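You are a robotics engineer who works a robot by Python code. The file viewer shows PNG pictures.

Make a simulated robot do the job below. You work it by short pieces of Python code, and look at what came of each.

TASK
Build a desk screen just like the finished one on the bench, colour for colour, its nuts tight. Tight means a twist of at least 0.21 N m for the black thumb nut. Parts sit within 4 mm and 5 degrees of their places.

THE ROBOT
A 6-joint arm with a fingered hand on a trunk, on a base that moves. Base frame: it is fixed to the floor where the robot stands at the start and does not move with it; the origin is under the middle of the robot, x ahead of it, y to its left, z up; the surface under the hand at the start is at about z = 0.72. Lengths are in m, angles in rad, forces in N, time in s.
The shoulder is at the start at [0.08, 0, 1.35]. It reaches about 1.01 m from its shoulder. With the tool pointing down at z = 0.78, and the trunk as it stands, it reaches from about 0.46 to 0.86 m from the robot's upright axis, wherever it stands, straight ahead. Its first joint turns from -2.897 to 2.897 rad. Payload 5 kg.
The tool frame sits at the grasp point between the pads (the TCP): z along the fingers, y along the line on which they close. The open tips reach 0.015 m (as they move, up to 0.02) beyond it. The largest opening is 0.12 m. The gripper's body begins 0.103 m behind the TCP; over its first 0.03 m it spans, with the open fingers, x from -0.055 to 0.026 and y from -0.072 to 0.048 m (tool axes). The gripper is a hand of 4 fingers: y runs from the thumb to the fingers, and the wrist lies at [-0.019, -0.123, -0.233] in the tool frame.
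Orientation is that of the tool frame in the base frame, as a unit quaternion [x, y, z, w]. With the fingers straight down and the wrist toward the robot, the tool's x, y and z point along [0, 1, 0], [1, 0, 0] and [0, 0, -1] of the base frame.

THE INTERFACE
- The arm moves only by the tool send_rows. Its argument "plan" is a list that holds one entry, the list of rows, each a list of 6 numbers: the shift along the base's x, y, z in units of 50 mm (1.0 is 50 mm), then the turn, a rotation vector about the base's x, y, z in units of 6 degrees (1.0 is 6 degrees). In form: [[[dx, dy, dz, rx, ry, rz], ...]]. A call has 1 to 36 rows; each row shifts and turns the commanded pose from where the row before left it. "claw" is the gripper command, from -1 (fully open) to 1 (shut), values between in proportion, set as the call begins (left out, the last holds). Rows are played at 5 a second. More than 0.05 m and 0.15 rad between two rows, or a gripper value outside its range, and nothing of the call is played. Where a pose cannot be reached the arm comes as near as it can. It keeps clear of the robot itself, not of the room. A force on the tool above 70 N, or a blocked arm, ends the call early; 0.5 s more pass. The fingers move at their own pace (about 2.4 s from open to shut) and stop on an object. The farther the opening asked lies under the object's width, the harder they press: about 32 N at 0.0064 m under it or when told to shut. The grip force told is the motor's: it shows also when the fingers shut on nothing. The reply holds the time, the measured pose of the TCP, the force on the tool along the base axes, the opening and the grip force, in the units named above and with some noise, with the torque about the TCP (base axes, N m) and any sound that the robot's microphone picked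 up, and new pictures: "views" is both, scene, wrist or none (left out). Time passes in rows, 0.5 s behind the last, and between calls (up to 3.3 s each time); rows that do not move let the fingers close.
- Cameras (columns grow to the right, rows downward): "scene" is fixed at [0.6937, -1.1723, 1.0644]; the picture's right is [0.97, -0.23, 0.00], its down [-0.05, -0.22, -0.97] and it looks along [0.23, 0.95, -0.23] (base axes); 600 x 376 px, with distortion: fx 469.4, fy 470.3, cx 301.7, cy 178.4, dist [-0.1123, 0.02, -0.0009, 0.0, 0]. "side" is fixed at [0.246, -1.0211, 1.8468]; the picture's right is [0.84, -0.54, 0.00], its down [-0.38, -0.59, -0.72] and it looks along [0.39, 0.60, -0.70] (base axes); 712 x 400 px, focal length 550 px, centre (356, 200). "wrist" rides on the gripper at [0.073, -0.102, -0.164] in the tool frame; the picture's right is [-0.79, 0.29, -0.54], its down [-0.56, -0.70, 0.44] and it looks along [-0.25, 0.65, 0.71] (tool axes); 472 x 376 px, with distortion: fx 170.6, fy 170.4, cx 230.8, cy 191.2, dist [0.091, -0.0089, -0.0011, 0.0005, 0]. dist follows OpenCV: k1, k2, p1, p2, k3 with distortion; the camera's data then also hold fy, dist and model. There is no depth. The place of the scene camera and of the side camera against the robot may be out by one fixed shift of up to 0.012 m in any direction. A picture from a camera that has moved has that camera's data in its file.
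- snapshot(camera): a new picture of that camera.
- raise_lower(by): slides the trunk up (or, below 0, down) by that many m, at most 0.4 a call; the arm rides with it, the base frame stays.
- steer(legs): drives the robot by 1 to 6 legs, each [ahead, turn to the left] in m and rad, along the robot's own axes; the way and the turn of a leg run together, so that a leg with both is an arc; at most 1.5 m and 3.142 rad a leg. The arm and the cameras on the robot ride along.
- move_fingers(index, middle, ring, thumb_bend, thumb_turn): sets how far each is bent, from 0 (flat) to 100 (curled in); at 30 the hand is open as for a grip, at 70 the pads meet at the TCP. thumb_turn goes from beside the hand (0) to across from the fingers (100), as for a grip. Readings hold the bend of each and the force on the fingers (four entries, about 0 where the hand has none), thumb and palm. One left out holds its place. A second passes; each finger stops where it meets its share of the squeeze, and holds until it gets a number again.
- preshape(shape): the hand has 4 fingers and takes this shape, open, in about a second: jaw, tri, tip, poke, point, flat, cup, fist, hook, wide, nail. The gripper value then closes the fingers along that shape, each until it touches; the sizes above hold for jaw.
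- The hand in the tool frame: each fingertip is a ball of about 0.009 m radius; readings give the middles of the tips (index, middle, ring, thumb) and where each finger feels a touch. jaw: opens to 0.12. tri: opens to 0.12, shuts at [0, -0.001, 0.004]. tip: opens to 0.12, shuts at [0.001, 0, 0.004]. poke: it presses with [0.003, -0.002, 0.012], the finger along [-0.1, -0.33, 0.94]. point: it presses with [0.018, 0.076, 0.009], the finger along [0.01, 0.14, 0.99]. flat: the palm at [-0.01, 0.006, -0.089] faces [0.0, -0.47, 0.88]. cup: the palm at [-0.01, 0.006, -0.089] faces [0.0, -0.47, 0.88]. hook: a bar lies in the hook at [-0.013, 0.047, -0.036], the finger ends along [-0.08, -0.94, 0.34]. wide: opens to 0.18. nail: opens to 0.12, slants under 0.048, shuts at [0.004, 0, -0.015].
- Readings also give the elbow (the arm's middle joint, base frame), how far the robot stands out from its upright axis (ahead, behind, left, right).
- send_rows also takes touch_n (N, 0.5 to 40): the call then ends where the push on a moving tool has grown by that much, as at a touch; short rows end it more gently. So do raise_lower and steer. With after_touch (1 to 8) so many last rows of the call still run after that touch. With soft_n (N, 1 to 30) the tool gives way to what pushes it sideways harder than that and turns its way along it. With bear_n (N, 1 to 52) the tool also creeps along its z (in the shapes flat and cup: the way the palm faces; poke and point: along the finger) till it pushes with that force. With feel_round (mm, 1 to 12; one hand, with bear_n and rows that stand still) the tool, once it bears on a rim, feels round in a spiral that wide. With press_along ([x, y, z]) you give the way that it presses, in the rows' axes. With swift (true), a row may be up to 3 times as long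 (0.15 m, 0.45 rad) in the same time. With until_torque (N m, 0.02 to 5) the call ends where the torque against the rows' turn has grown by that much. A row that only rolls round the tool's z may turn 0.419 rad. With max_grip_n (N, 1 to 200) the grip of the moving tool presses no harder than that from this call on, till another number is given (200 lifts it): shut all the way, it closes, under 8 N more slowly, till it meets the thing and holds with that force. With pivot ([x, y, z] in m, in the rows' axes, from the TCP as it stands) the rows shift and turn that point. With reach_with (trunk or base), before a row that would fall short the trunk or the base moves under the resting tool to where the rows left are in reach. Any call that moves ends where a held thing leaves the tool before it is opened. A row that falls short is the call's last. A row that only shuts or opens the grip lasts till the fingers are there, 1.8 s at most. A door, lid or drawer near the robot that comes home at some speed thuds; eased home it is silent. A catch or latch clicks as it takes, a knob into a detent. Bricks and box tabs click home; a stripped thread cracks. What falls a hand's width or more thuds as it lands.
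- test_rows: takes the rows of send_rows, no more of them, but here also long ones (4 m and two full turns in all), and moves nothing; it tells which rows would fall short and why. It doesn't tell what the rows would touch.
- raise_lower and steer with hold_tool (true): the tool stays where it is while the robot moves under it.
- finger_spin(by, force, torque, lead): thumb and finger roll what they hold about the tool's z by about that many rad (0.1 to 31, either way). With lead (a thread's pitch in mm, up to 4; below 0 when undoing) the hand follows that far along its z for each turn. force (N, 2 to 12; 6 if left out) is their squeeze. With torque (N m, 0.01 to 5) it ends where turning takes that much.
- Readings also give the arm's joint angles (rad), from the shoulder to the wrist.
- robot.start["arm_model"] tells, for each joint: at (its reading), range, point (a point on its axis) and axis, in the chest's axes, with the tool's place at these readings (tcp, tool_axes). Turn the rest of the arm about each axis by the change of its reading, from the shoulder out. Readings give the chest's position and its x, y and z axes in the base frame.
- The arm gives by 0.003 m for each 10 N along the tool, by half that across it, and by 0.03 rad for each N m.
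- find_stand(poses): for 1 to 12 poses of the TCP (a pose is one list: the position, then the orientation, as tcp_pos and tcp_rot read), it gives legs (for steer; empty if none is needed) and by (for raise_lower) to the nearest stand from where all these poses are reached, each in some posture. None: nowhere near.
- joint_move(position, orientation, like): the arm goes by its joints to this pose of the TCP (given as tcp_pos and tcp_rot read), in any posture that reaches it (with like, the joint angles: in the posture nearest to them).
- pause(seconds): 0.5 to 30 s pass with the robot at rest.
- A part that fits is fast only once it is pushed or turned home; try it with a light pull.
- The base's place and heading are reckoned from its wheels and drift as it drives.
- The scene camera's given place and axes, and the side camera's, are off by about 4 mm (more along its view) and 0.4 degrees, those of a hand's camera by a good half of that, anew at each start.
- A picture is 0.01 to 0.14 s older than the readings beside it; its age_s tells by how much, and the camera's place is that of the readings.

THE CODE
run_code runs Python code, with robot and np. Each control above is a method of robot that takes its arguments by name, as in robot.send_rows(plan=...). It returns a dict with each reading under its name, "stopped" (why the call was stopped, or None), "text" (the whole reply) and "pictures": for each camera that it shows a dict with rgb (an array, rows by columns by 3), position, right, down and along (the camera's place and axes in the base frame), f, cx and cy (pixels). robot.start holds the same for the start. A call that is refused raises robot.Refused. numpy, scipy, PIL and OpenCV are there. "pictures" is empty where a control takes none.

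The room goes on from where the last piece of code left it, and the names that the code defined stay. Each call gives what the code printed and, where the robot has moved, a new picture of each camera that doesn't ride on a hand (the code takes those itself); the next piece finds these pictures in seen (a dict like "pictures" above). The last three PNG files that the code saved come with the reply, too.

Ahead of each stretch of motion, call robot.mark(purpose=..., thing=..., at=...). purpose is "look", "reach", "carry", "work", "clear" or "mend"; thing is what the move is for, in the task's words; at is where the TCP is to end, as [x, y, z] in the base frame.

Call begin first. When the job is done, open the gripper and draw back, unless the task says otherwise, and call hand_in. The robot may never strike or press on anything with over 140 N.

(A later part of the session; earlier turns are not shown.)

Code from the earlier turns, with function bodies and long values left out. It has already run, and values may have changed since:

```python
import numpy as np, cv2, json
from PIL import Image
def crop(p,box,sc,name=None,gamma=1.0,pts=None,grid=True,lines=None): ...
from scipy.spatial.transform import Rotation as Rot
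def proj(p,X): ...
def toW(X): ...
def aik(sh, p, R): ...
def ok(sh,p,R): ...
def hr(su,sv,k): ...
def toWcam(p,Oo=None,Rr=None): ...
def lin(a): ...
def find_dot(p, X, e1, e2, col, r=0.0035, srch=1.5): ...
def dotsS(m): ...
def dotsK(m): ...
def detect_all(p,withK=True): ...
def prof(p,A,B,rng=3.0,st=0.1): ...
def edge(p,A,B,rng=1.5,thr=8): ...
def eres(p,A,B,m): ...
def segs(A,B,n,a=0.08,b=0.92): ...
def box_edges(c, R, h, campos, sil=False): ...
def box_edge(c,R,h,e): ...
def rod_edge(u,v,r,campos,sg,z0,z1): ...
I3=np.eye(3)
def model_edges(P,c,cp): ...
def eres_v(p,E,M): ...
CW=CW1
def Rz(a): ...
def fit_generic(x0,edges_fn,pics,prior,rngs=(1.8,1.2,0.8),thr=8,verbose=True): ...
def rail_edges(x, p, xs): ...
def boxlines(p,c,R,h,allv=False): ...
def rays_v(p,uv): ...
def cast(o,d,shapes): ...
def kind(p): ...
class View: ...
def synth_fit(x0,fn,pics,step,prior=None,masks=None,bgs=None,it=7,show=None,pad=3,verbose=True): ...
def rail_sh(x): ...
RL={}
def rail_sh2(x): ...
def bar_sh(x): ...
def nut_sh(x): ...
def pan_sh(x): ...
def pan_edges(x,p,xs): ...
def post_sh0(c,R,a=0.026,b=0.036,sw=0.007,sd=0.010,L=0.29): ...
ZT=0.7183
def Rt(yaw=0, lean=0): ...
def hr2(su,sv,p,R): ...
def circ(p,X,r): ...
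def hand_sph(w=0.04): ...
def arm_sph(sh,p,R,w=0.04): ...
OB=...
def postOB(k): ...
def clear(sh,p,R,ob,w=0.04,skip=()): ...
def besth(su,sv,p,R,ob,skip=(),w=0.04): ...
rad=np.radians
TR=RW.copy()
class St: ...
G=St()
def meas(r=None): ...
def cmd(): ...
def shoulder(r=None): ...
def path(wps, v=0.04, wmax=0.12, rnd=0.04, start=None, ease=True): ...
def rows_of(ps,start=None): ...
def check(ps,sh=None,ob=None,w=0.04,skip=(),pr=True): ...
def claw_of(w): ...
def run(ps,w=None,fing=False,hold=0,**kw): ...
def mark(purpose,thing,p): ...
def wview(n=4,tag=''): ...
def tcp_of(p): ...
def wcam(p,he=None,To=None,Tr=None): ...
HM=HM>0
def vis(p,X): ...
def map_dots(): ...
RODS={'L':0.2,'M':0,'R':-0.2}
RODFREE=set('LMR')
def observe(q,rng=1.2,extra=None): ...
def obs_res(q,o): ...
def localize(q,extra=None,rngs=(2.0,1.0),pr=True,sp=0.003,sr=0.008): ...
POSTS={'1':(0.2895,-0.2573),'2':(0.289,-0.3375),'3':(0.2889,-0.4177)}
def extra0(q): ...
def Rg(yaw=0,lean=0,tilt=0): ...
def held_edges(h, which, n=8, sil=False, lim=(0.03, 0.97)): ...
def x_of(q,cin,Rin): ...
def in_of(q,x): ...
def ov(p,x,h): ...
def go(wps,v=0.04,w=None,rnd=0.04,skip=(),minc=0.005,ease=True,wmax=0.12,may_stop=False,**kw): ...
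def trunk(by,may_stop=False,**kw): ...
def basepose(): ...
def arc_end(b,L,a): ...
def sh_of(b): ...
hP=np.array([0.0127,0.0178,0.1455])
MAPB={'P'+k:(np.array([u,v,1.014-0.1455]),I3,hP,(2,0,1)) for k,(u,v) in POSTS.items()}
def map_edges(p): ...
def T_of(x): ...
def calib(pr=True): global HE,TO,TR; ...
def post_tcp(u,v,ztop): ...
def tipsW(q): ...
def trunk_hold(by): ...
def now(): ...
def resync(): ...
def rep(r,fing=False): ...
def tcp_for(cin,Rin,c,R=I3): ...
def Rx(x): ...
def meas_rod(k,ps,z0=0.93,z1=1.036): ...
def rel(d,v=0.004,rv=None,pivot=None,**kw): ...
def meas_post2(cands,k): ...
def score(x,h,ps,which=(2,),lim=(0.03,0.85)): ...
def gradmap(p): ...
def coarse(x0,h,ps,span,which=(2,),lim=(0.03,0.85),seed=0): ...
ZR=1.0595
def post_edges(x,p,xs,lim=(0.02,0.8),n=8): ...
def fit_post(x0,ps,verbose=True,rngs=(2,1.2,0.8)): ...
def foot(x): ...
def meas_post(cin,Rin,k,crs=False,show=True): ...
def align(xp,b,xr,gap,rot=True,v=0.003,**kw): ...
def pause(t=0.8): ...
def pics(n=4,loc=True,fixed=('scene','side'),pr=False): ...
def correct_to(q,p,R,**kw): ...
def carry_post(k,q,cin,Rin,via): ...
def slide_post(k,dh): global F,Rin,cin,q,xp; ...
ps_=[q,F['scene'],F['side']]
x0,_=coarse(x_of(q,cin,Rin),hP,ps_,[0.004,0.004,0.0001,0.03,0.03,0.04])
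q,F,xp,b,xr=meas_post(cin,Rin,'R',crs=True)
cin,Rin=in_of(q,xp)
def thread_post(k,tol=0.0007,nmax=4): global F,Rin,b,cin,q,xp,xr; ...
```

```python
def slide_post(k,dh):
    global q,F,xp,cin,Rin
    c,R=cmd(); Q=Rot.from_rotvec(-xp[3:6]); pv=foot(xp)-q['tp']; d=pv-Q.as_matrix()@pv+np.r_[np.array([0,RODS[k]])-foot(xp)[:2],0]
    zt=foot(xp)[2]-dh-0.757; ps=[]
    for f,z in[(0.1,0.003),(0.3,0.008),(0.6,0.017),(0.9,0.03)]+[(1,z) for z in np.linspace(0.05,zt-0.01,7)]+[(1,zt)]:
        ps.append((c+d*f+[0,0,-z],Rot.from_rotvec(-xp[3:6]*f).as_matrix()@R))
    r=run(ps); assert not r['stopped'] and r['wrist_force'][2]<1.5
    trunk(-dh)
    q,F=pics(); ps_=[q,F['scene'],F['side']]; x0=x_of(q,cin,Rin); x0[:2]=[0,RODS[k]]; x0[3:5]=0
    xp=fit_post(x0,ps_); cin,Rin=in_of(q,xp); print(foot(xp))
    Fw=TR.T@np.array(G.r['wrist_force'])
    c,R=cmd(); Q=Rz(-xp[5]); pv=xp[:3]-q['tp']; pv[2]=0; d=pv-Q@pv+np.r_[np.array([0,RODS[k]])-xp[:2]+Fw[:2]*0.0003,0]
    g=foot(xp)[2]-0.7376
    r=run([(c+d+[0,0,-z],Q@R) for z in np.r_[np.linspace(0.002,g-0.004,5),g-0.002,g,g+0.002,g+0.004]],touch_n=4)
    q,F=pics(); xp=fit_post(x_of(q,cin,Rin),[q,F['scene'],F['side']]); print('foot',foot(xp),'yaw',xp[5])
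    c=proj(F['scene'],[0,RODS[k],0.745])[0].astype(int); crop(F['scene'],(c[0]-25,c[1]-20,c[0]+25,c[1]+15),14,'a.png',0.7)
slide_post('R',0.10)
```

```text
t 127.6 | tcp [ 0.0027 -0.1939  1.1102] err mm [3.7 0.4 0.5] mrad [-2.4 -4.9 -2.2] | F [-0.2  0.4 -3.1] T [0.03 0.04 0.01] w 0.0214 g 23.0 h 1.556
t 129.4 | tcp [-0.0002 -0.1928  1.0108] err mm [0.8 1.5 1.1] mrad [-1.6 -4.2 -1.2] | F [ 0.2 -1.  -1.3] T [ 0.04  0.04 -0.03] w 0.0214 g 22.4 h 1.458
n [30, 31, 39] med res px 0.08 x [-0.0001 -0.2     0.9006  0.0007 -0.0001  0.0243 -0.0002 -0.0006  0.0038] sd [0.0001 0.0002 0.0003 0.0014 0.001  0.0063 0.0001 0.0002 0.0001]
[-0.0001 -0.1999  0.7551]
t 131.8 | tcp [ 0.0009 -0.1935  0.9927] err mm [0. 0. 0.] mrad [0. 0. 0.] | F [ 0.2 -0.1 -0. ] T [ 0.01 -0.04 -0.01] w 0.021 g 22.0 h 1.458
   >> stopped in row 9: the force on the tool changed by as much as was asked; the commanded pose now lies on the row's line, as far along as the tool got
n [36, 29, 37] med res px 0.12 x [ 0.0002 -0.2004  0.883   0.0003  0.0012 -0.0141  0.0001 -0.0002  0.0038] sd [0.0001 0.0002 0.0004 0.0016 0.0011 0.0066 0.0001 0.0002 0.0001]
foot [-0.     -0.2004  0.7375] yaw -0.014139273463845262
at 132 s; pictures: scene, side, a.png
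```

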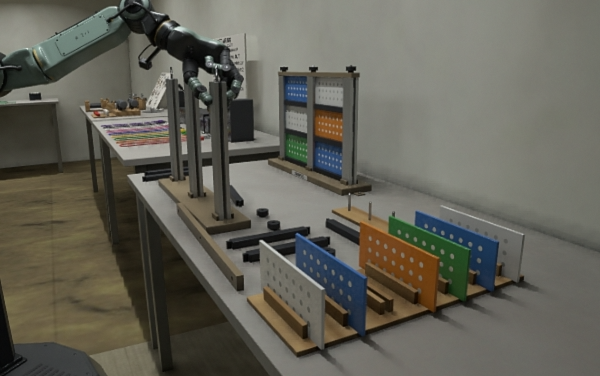

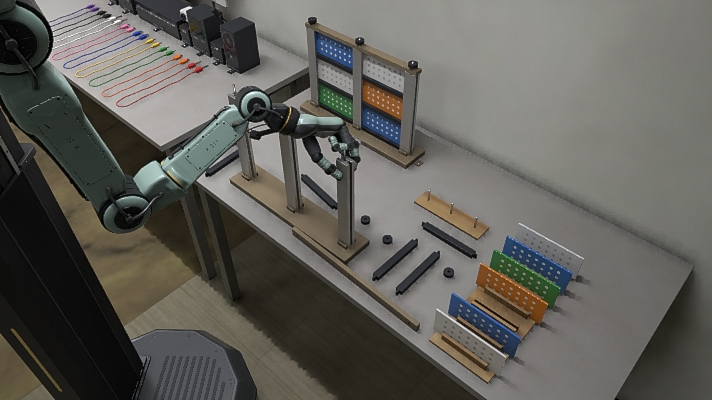

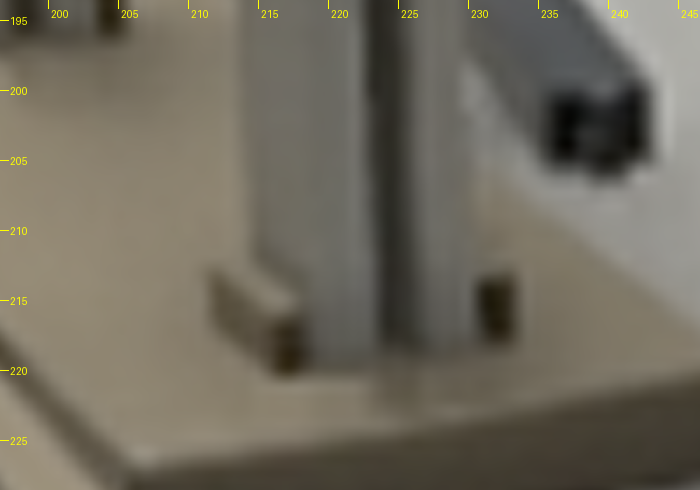

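```python
RODFREE.discard('R'); OB['pR']=postOB('R'); MAPB['pR']=(np.array([0,-0.2,0.883]),I3,hP,(2,))
mark('clear','post',cmd()[0]+[0,0.01,0.11])
r=run([],w=0.045,hold=1); resync(); c,R=cmd()
cm=np.array([0.1008,0.0074,0.7345]); ym=-0.1672
for b_ in(15,18,21,24):
    print(b_,[(dy,)+tuple(np.round(min((clear(shoulder(),cm+[0,0,dz],Rt(ym+rad(dy),rad(b_)),OB,0.03) for dz in(0,0.05,0.1,0.15,0.2)))[0:1],4))+(clear(shoulder(),cm,Rt(ym+rad(dy),rad(b_)),OB,0.03)[2],) for dy in(0,-3,-6)])
Rm=Rt(ym+rad(-3),rad(21))
ps=path([(c+[0,0.008,0.11],R),((0.06,-0.11,1.11),Rt(-0.1,rad(30))),((cm[0],cm[1],1.085),Rm),((cm[0],cm[1],1.02),Rm)],rnd=0.03); check(ps[3:],w=0.045)
```

```text
t 133.4 | tcp [ 0.0021 -0.1918  0.9938] err mm [1.3 1.7 1.1] mrad [-3.1  2.   2. ] | F [-0.1  0.6  0.3] T [-0.16 -0.01  0.  ] w 0.0463 g 0.1 h 1.458
15 [(0, np.float64(-0.0083), 'pM/2'), (-3, np.float64(-0.0039), 'pM/2'), (-6, np.float64(0.0005), 'pM/2')]
18 [(0, np.float64(0.0006), 'pM/2'), (-3, np.float64(0.005), 'pM/2'), (-6, np.float64(0.0095), 'pM/2')]
21 [(0, np.float64(0.0094), 'pM/2'), (-3, np.float64(0.0106), 'pL/4'), (-6, np.float64(0.0124), 'pL/4')]
24 [(0, np.float64(0.0057), 'pL/4'), (-3, np.float64(0.0061), 'pL/4'), (-6, np.float64(0.0095), 'pL/4')]
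rows 9 clear 0.048 pM/17 at row 8; joint margin 0.29 at row 4
at 133 s; pictures: scene, side
```

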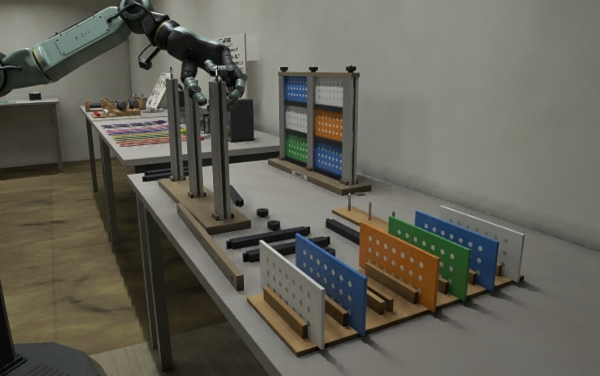

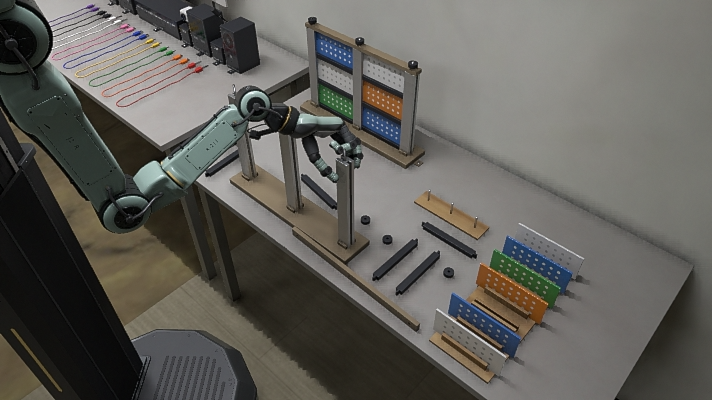

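```python
Rm=Rt(ym+rad(-2),rad(21))
mark('reach','rail',cm)
ps=path([(c+[0,0.008,0.11],R),((0.06,-0.11,1.11),Rt(-0.1,rad(30))),((cm[0],cm[1],1.09),Rm)],rnd=0.03); print(check(ps[3:],w=0.045))
r=run(ps); assert not r['stopped']
rep(robot.preshape(shape='tip'),True)
r=run([((c0:=cmd()[0])+[0,0,-z],Rm) for z in(0.002,0.006,0.012,0.02,0.03,0.045,0.065,0.09,0.115,0.135,0.15,0.155)],w=0.036,fing=True)
q,F=pics(pr=True); print(q['tp']); 
crop(q,(0,0,472,376),2.5,'a.png')
crop(F['side'],(200,40,380,230),6,'b.png',0.8)
```

```text
rows 7 clear 0.070 rodM/17 at row 4; joint margin 0.27 at row 6
(np.float64(0.06990192872502626), np.float64(0.2734365856396086))
t 135.9 | tcp [0.0996 0.0053 1.089 ] err mm [-1.2 -2.1 -1. ] mrad [ 1.  -1.2  0.1] | F [ 0.2 -0.1 -0.6] T [-0.02  0.01  0.  ] w 0.0466 g 0.0 h 1.459
t 136.8 | tcp [0.0997 0.005  1.0888] err mm [-1.1 -2.4 -1.2] mrad [ 1.7 -2.   1.6] | F [-0.2 -0.  -0.6] T [-0.03 -0.   -0.01] w 0.1081 g 0.0 h 1.458
   ff [0.1, 0.1, 0.0, 0.0, 0.0, 0.0] tips [[0.0006, 0.0685, 0.0026], [-0.0118, -0.0053, -0.052], [-0.0323, -0.0076, -0.0651], [0.0008, -0.069, 0.0026]]
t 139.8 | tcp [0.0993 0.0053 0.9334] err mm [-1.5 -2.1 -1.6] mrad [1.  3.2 1. ] | F [-0.1 -0.6  0.5] T [-0.02  0.01  0.02] w 0.0343 g 0.0 h 1.459
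   ff [0.1, 0.0, 0.1, 0.0, 0.0, 0.0] tips [[-0.0006, 0.0274, 0.0047], [-0.0112, -0.0041, -0.0558], [-0.0323, -0.0076, -0.0651], [-0.0003, -0.0276, 0.0033]]
loc: dots 72 edges 57 shift mm [-1.1 -0.6 -0.8] rot mrad [ 0.3 -3.1 -0.7] sd [0.2 0.2 0.3 0.5 0.7 0.4] med 0.31
[0.0985 0.0047 0.9329]
at 140 s; pictures: scene, side, a.png, b.png
```

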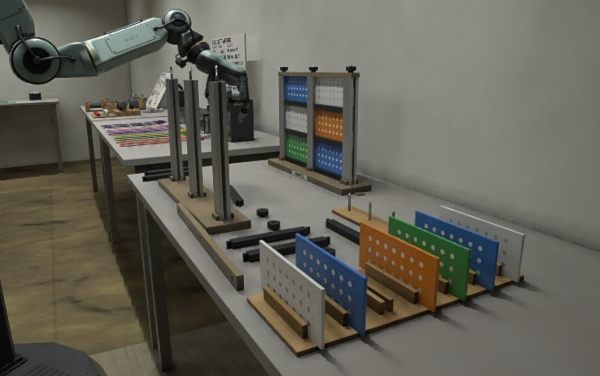

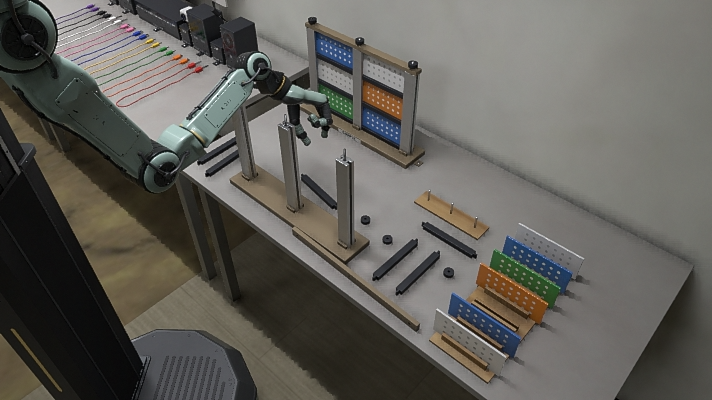

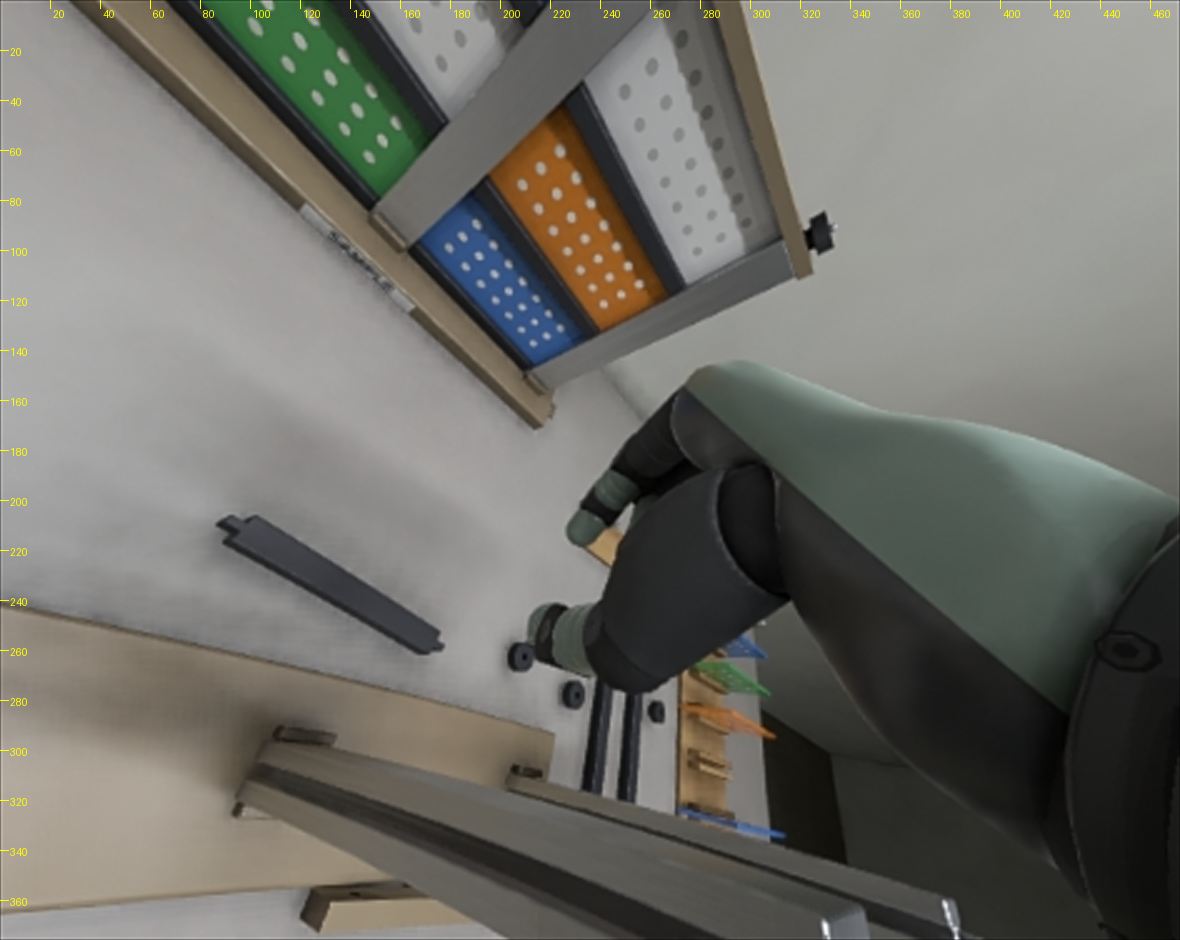

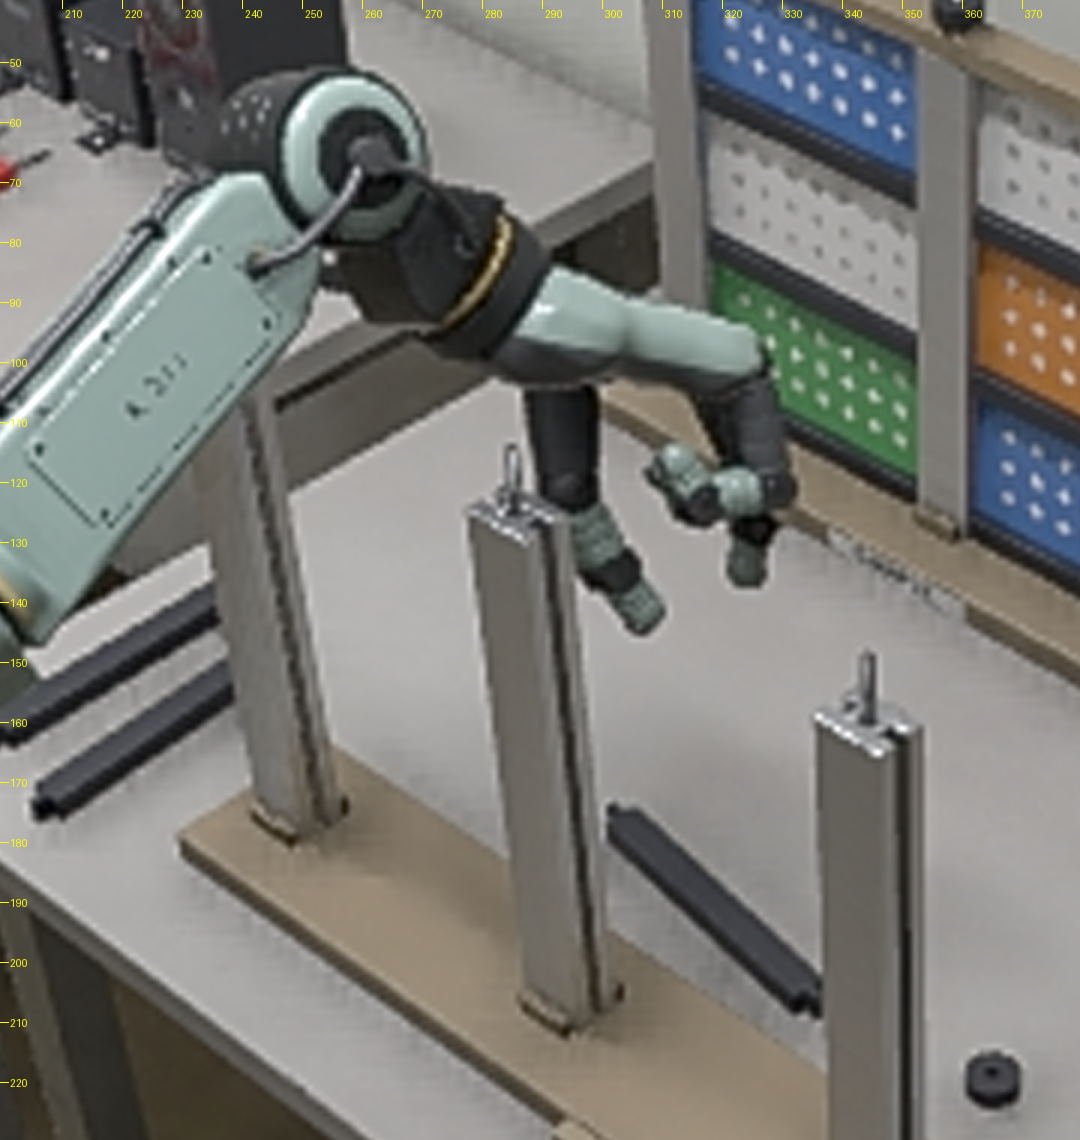

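```python
xr_=synth_fit([*RL['mid'][:3],0.019,0.015,0.161,0.1785,0.005,ZT],rail_sh2,[q,P0S:=dict(CW['side']),dict(CW['scene'])],[5e-4,5e-4,5e-3,5e-4,5e-4,1e-3,1e-3,5e-4,5e-4])
tg=np.array([0.1008,0.0074,0])+Rz(ym)@np.array([0,0.002,0])+[0,0,0.752]
d=tg-q['tp']; c,R=cmd()
go([(c+[d[0],d[1],-0.02],R),(c+d,R)],v=0.02,rnd=0.01,minc=0.004)
q,F=pics(pr=True); print(q['tp']-tg)
xr_=synth_fit([*RL['mid'][:3],0.019,0.015,0.161,0.1785,0.005,ZT],rail_sh2,[q],[5e-4,5e-4,5e-3,5e-4,5e-4,0,5e-4,5e-4,0],masks=[~HM],show='b.png')
tips=tipsW(q); print(tips)
crop(q,(120,120,330,330),6,'a.png',0.7,lines=[circ(q,t,0.009) for t in tips[[0,3]]])
```

```text
x [ 0.101   0.0081 -0.1652  0.0196  0.0139  0.1607  0.1784  0.0057  0.7185] sd [0.     0.0001 0.0004 0.0001 0.0001 0.0002 0.0002 0.0001 0.0001] res [3.1, 4.0, 3.1]
rows 11 clear 0.008 pL/4 at row 2; joint margin 0.34 at row 10
t 142.4 | tcp [0.1039 0.0096 0.7536] err mm [ 0.5 -2.5 -0.6] mrad [2.2 0.4 2.1] | F [-0.3  0.4  0.2] T [-0.02  0.04  0.03] w 0.0347 g 0.0 h 1.459
loc: dots 39 edges 43 shift mm [-0.2 -0.1 -1.3] rot mrad [-1.6 -0.5 -1.3] sd [0.1 0.1 0.4 0.7 0.8 0.3] med 0.44
[ 0.0025 -0.0002  0.0006]
x [ 0.1015  0.0078 -0.1616  0.0198  0.0141  0.161   0.1792  0.0059  0.7183] sd [0.0001 0.0001 0.001  0.0001 0.0002 0.     0.0002 0.0002 0.    ] res [5.1]
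[[0.13   0.0015 0.7484]
 [0.1015 0.0193 0.8087]
 [0.0948 0.0039 0.8249]
 [0.0763 0.0132 0.7496]]
at 142 s; pictures: scene, side, b.png, a.png
```

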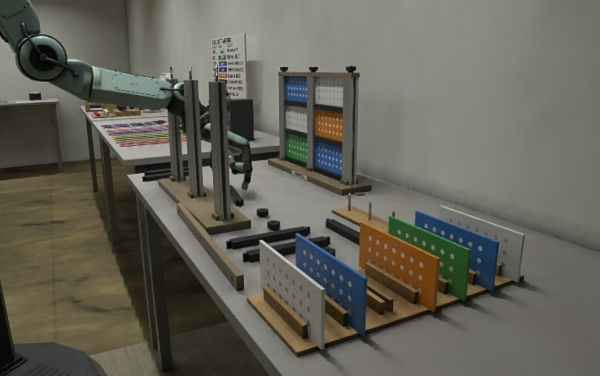

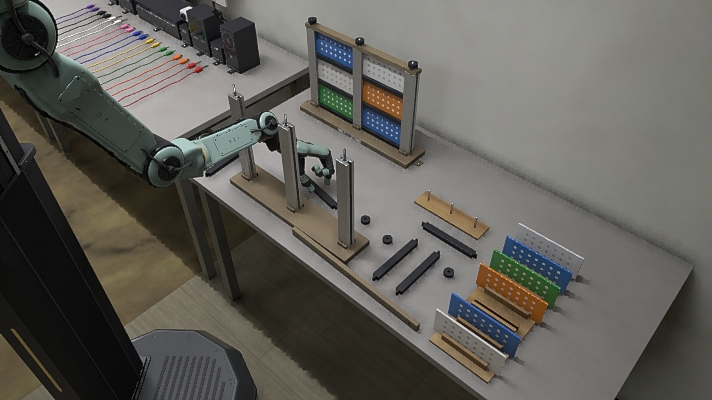

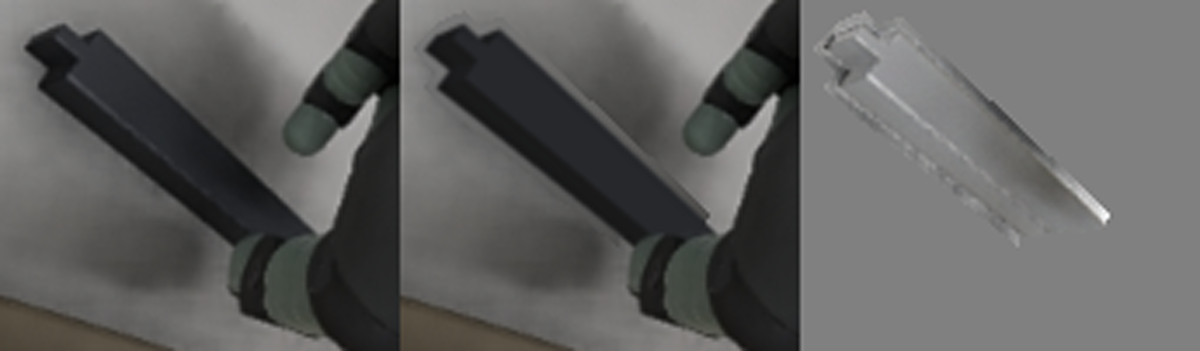

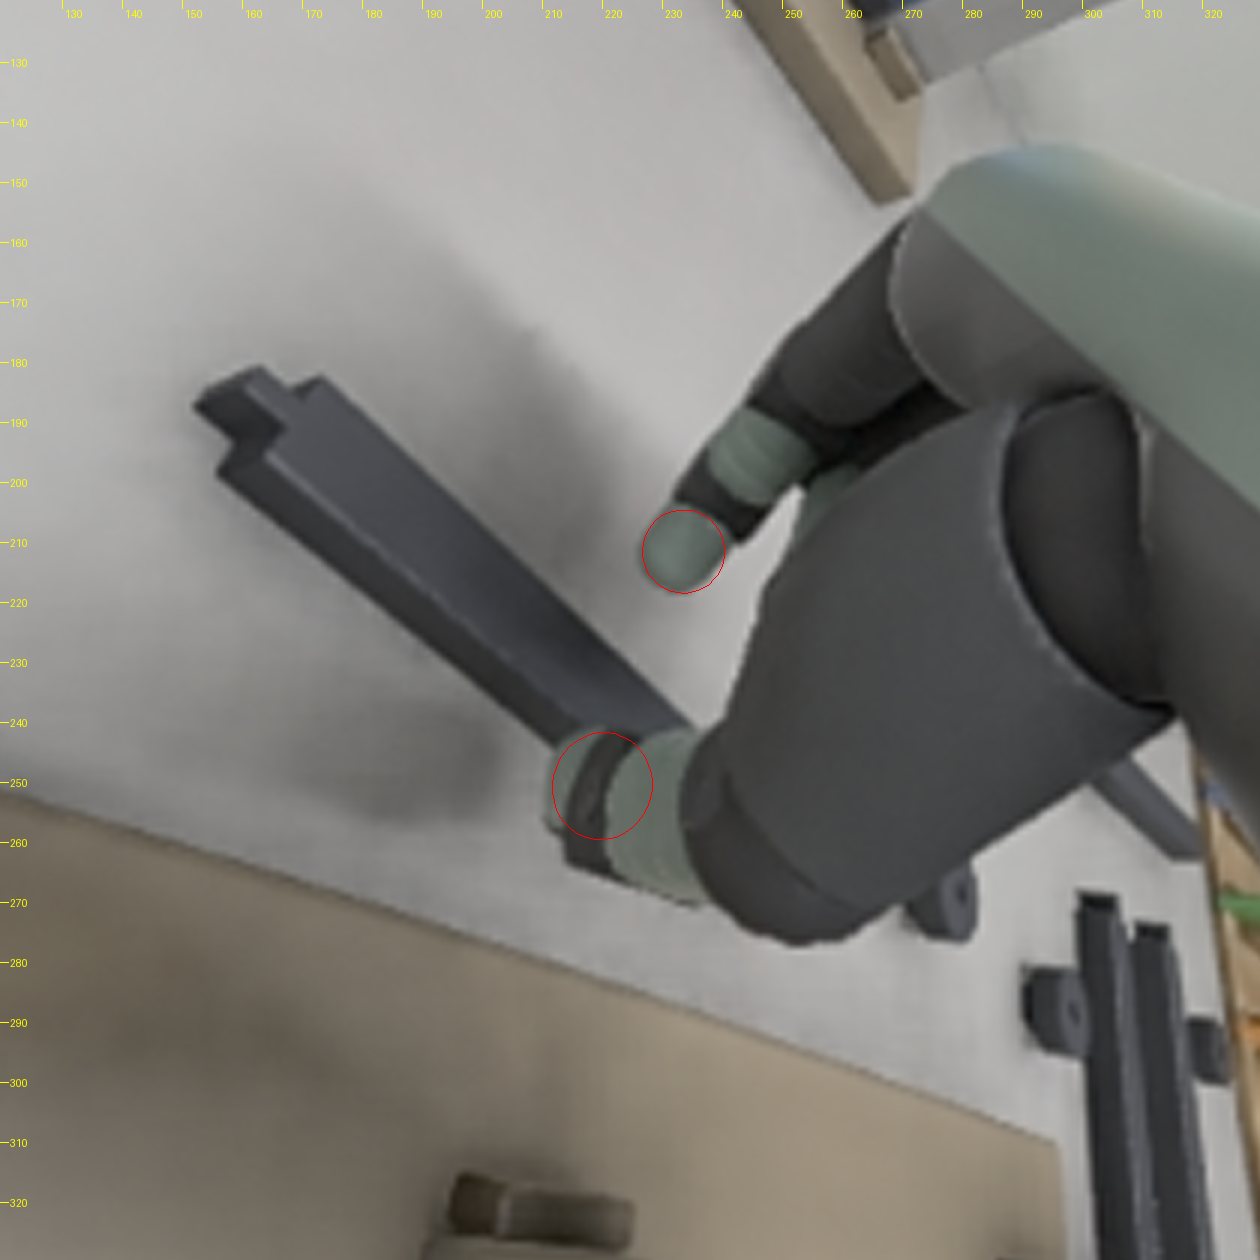

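```python
def down_to_table(d_lat,ztcp_now,zt=0.7345):
    c,R=cmd(); g=ztcp_now-zt; d=np.r_[d_lat,0]
    zs=np.r_[np.linspace(0.003,g-0.004,max(2,int(g/0.004))),g-0.0025,g-0.001,g+0.0005,g+0.002,g+0.0035,g+0.005]
    return run([(c+d*min(1,(i+1)/2)+[0,0,-z],R) for i,z in enumerate(zs)],touch_n=2.5,fing=True)
mid=(tips[0]+tips[3])/2
r=down_to_table(np.array([0.101,0.0079])-mid[:2],q['tp'][2])
```

```text
t 144.5 | tcp [0.1002 0.0104 0.7353] err mm [0. 0. 0.] mrad [0. 0. 0.] | F [-0.2 -0.6  0.5] T [ 0.   -0.03  0.  ] w 0.0363 g 0.0 h 1.458
   ff [0.5, 0.0, 0.0, 0.0, 0.0, 0.0] tips [[0.0011, 0.0275, 0.0061], [-0.0112, -0.0041, -0.0558], [-0.0323, -0.0076, -0.0651], [-0.0003, -0.0276, 0.0033]]
   >> touch: [[0.0049, 0.0293, 0.0162], -, -, -]
   >> stopped in row 8: the force on the tool changed by as much as was asked; the commanded pose now lies on the row's line, as far along as the tool got
at 145 s; pictures: scene, side
```

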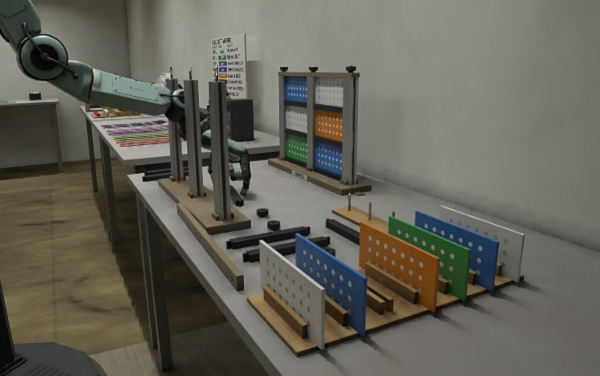

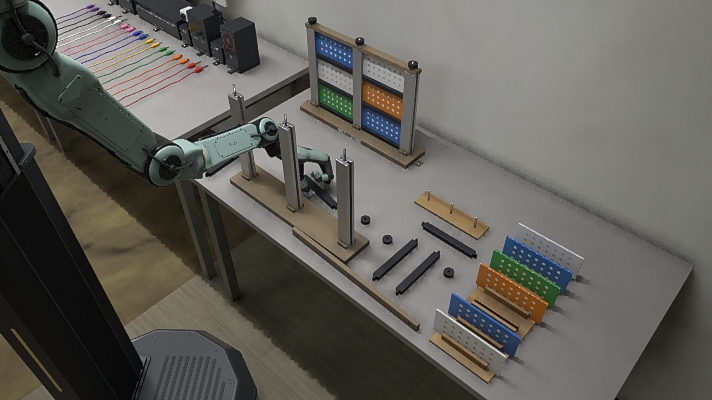

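```python
c,R=cmd(); Q=R@Rot.from_euler('x',-0.03).as_matrix()@R.T
print((Q@R@np.array([0,-0.027,0.003]))[2]-(R@np.array([0,-0.027,0.003]))[2])
pv=R@np.array([0.0049,0.0293,0.0162])
r=run([(c+pv-Q@pv+[0,0,-0.0003],Q@R)]*2)
r=run([],w=0.0,hold=3,max_grip_n=14,fing=True)
q0_,F=pics(); hR=np.array([0.0097,0.0805,0.0075])
cin,Rin=in_of(q0_,np.array([0.101,0.0079,ZT+0.0075,0,0,ym]))
del MAPB['mid']
mark('carry','rail',(0,-0.1,0.752))
r=rel([0,0,0.025],v=0.008,fing=True)
q,F=pics()
crop(q,(120,120,340,330),6,'a.png',0.7,lines=ov(q,x_of(q,cin,Rin),hR))
```

```text
-0.0007551885672587078
t 145.4 | tcp [0.098  0.0114 0.7358] err mm [-1.7  1.1  1.6] mrad [ 1.9  3.9 -0.2] | F [ 1.7 -0.1  4. ] T [ 0.04  0.11 -0.04] w 0.0368 g 0.1 h 1.459
t 147.5 | tcp [0.0977 0.0106 0.7355] err mm [-2.   0.4  1.4] mrad [-1.9  0.5 -1.2] | F [-0.5  0.1  3. ] T [-0.01 -0.07 -0.01] w 0.0134 g 14.3 h 1.459
   ff [16.3, 0.0, 0.0, 0.1, 13.8, 0.0] tips [[0.0029, 0.0154, 0.0049], [-0.0109, -0.0044, -0.0674], [-0.0329, -0.0076, -0.0751], [-0.0004, -0.0178, 0.0027]]
   >> touch: [[0.0031, 0.0116, 0.0067], -, -, [0.0001, -0.01, 0.0037]]
rows 4 clear 0.006 pL/4 at row 0; joint margin 0.32 at row 0
t 149.3 | tcp [0.0986 0.0105 0.7581] err mm [-1.   0.3 -1. ] mrad [ 1.1  2.8 -1.3] | F [-0.   0.3 -0.2] T [-0.   -0.01 -0.01] w 0.0119 g 6.3 h 1.458
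   ff [6.4, 0.0, 0.0, 0.1, 6.4, 0.0] tips [[0.0012, 0.0162, 0.0059], [-0.0107, -0.0034, -0.0701], [-0.0329, -0.0052, -0.078], [-0.0007, -0.0179, 0.0042]]
   >> touch: [[0.0008, 0.0103, 0.0053], -, -, [0.0, -0.0094, 0.0038]]
at 149 s; pictures: scene, side, a.png
```

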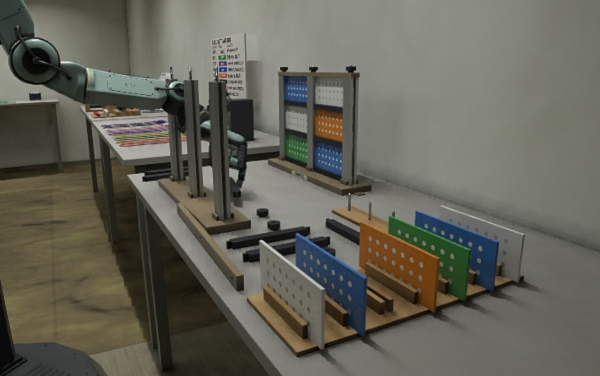

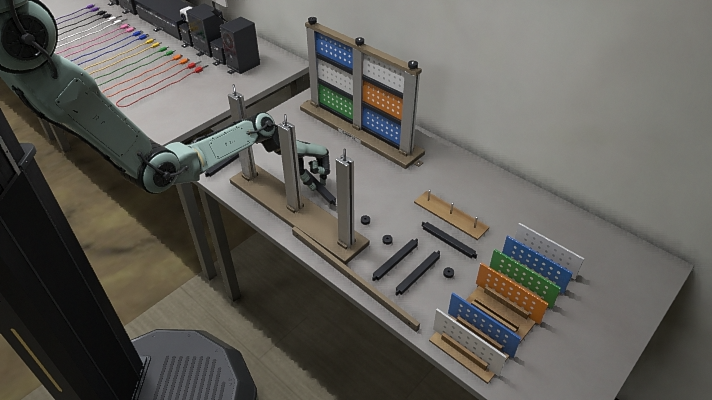

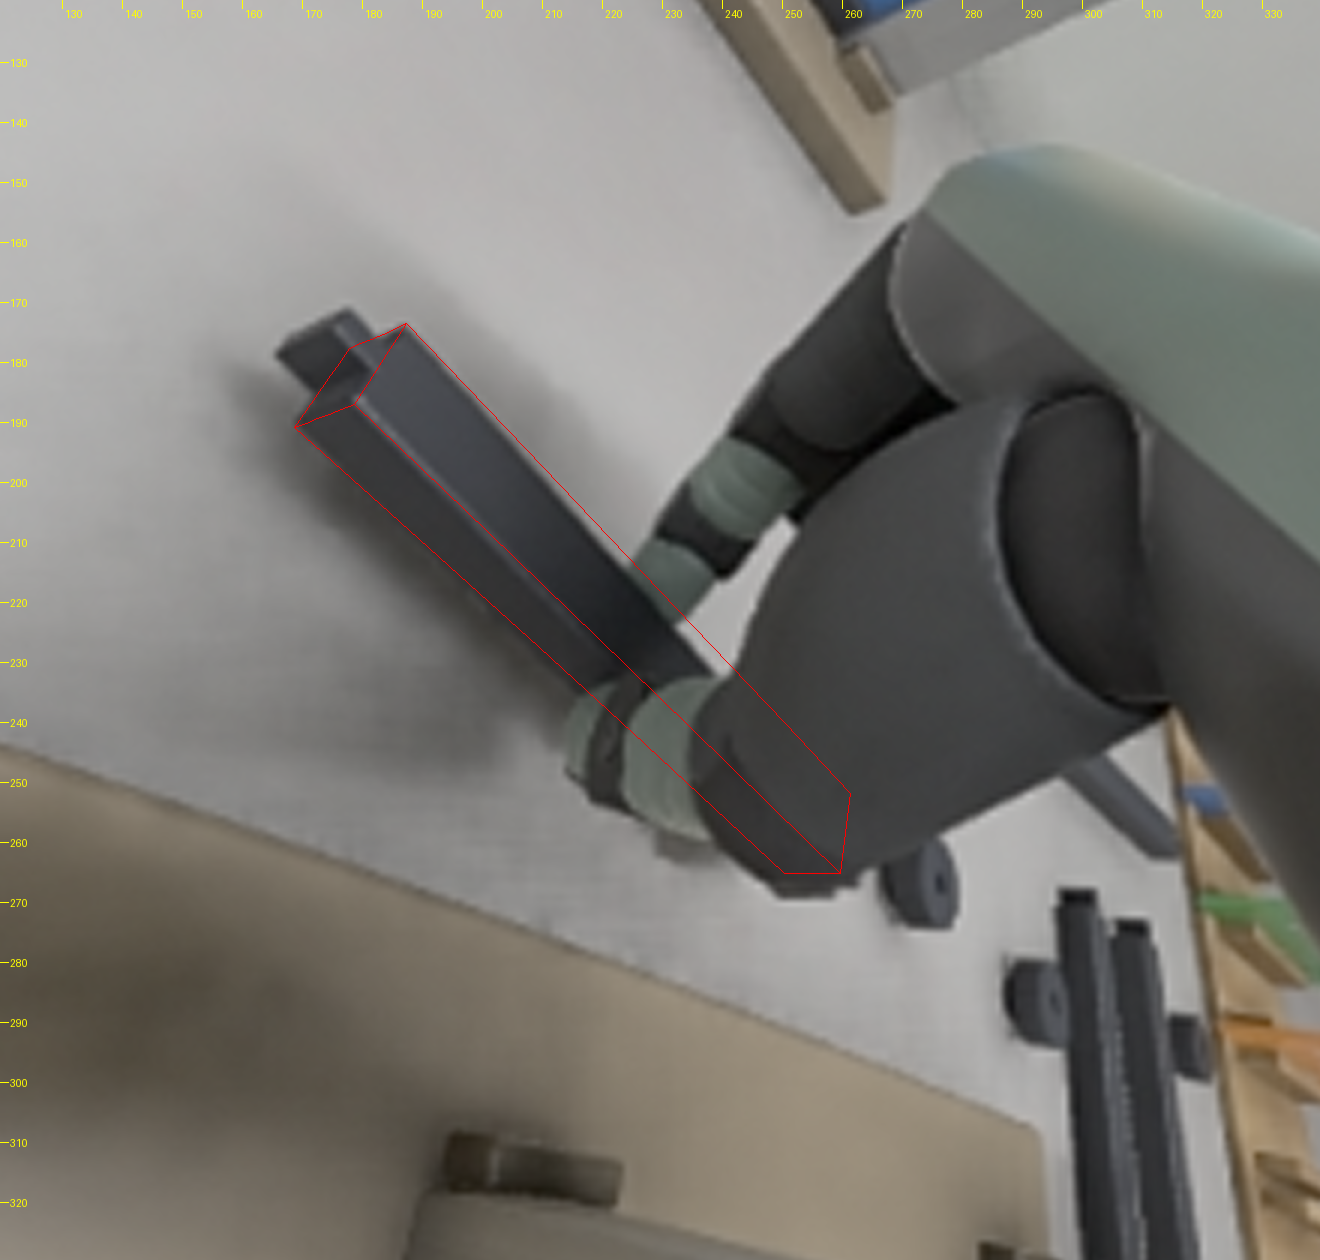

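```python
def hidden(p,X,boxes,eps=3e-4):
    d=X-p['position']; hid=np.zeros(len(X),bool)
    for c,R,h in boxes:
        ol=R.T@(p['position']-c); dl=d@R; hh=h-eps
        t1=(-hh-ol)/dl; t2=(hh-ol)/dl; tn=np.minimum(t1,t2).max(1); tf=np.maximum(t1,t2).min(1); hid|=(tn<tf)&(tn>0)&(tn<0.999)
    return hid
def hand_hides(p,X,tp,tR,grow=0.002):
    if kind(p)=='wrist': return np.zeros(len(X),bool)
    S,_=arm_sph(shoulder(),tp,tR,G.r['gripper_width'])
    if S is None: H=hand_sph(); S=np.c_[tp+H[:,:3]@tR.T,H[:,3]]
    S=np.r_[S,np.c_[tp+np.array(G.r['fingertips'])@tR.T,np.full(4,0.011)]]
    d=X-p['position']; L=np.linalg.norm(d,axis=1); d=d/L[:,None]; w=S[:,:3]-p['position']; t=d@w.T
    dist=np.sqrt(np.maximum((w*w).sum(1)-t*t,0)); return ((dist<S[:,3]+grow)&(t<L[:,None]+0.02)).any(1)
hRt=np.array([0.0026,0.0893,0.0076]); hR=np.array([0.0097,0.0805,0.0076]); hPan=np.array([0.0025,0.0897,0.0398])
def part_edges(hs,q,seg=0.018,minl=0.004):
    cache={}
    def fn(x,p,xs):
        key=(id(p),xs.tobytes())
        if key not in cache:
            Rs_=Rx(xs); own=[(xs[:3],Rs_,h) for h in hs]; E=[]
            for j,h in enumerate(hs):
                lp=Rs_.T@(p['position']-xs[:3])
                for e in box_edges(np.zeros(3),I3,h,lp):
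                    a,b=box_edge(np.zeros(3),I3,h,e); L=2*h[e[0]]
                    if j==1 and e[0]==1: E+=segs(a,a+(b-a)*0.05,1,0.2,0.8)+segs(b,b+(a-b)*0.05,1,0.2,0.8); continue
                    if L<0.008: continue
                    if len(hs)>1 and j==0 and e[0]==0: E+=segs(a,b,1,0.08,0.3)+segs(a,b,1,0.7,0.92); continue
                    n=max(1,int(L/seg)); m=min(0.2,0.004/L); E+=segs(a,b,n,m,1-m)
            E=np.array(E); Ew=xs[:3]+E@Rs_.T; m=Ew.mean(1)
            keep=vis(p,Ew[:,0])&vis(p,Ew[:,1])&~hidden(p,m,own+[v[:3] for v in MAPB.values()])&~hand_hides(p,m,q['tp'],q['tR'])
            keep&=np.linalg.norm(proj(p,Ew[:,0])-proj(p,Ew[:,1]),axis=1)>1.5
            cache[key]=E[keep]
        return x[:3]+cache[key]@Rx(x).T
    return fn
def fit_part(x0,hs,q,F,rngs=(3,2,1.2,0.8),prior=(.003,.003,.003,.05,.06,.05),verbose=True,thr=5):
    return fit_generic(x0,part_edges(hs,q),[q]+list(F.values()),prior,rngs=rngs,verbose=verbose,thr=thr)
RAIL=[hR,hRt]
xr_=fit_part(x_of(q,cin,Rin),RAIL,q,F); cin,Rin=in_of(q,xr_); print('in hand',cin)
def show_part(q,F,x,hs,name='a.png',size=480):
    ims=[]
    for p in [q]+list(F.values()):
        P=proj(p,x[:3]+(np.array([[a,b,e] for a in(-1,1) for b in(-1,1) for e in(-1,1)])*np.max(hs,0))@Rx(x).T)
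        c=(P.min(0)+P.max(0))/2; w_=int((P.max(0)-P.min(0)).max()/2+10); c=c.astype(int); L=sum([ov(p,x,h) for h in hs],[])
        ims.append(np.concatenate([np.array(crop(p,(c[0]-w_,c[1]-w_,c[0]+w_,c[1]+w_),size/2/w_,gamma=0.7,lines=l,grid=False).resize((size,size))) for l in(None,L)]))
    Image.fromarray(np.concatenate(ims,1)).save(name)
trunk(0.095)
q,F=pics(); xr_=fit_part(x_of(q,cin,Rin),RAIL,q,F); cin,Rin=in_of(q,xr_); print('in hand',cin,G.r['finger forces'],G.r['fingertips'])
show_part(q,F,xr_,RAIL,size=400)
```

```text
n [17, 20, 16] med res px 0.15 x [ 0.0988  0.0083  0.7492  0.0023 -0.045  -0.2011] sd [0.0003 0.0005 0.0005 0.0074 0.0171 0.0061]
in hand [0.0019 0.0002 0.0088]
t 151.0 | tcp [0.1006 0.0103 0.8539] err mm [ 0.9  0.  -0.3] mrad [ 1.7  4.5 -0.9] | F [ 1.  -1.1 -0.5] T [ 0.05 -0.02 -0.01] w 0.0123 g 6.5 h 1.553
n [18, 18, 18] med res px 0.2 x [ 0.0998  0.0076  0.8423 -0.003  -0.0106 -0.1903] sd [0.0003 0.0003 0.0003 0.0049 0.0149 0.004 ]
in hand [0.002  0.0004 0.011 ] [6.8, 0.0, 0.1, 0.1, 6.9, 0.0] [[0.0022, 0.0157, 0.0049], [-0.0107, -0.0034, -0.0701], [-0.0329, -0.0052, -0.078], [-0.0007, -0.0179, 0.0042]]
at 151 s; pictures: scene, side, a.png
```

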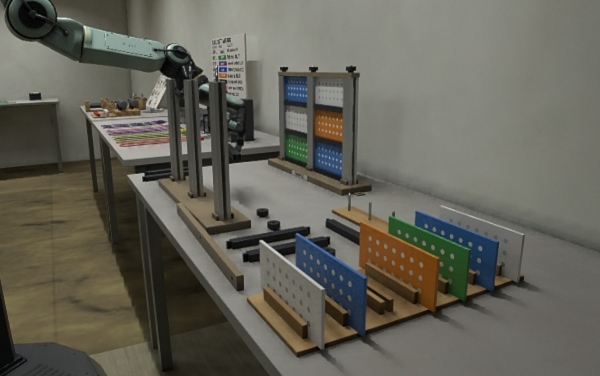

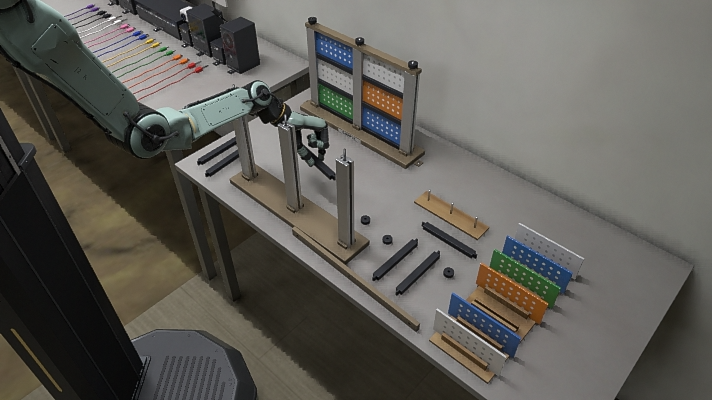

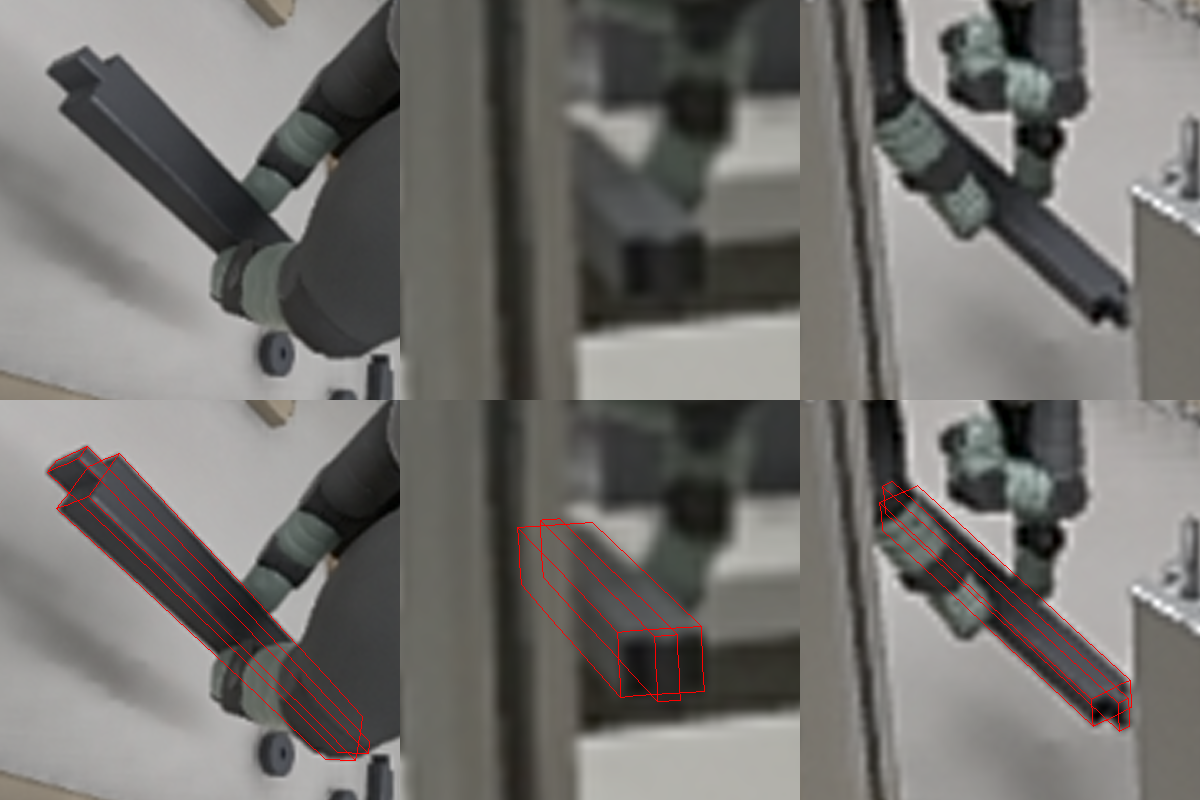

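```python
crop(q,(120,120,340,330),6,'a.png',0.7)
print(q['tp'],G.now[0])
```

```text
[0.0996 0.0097 0.8533] [0.1006 0.0103 0.8539]
at 151 s; pictures: a.png
```

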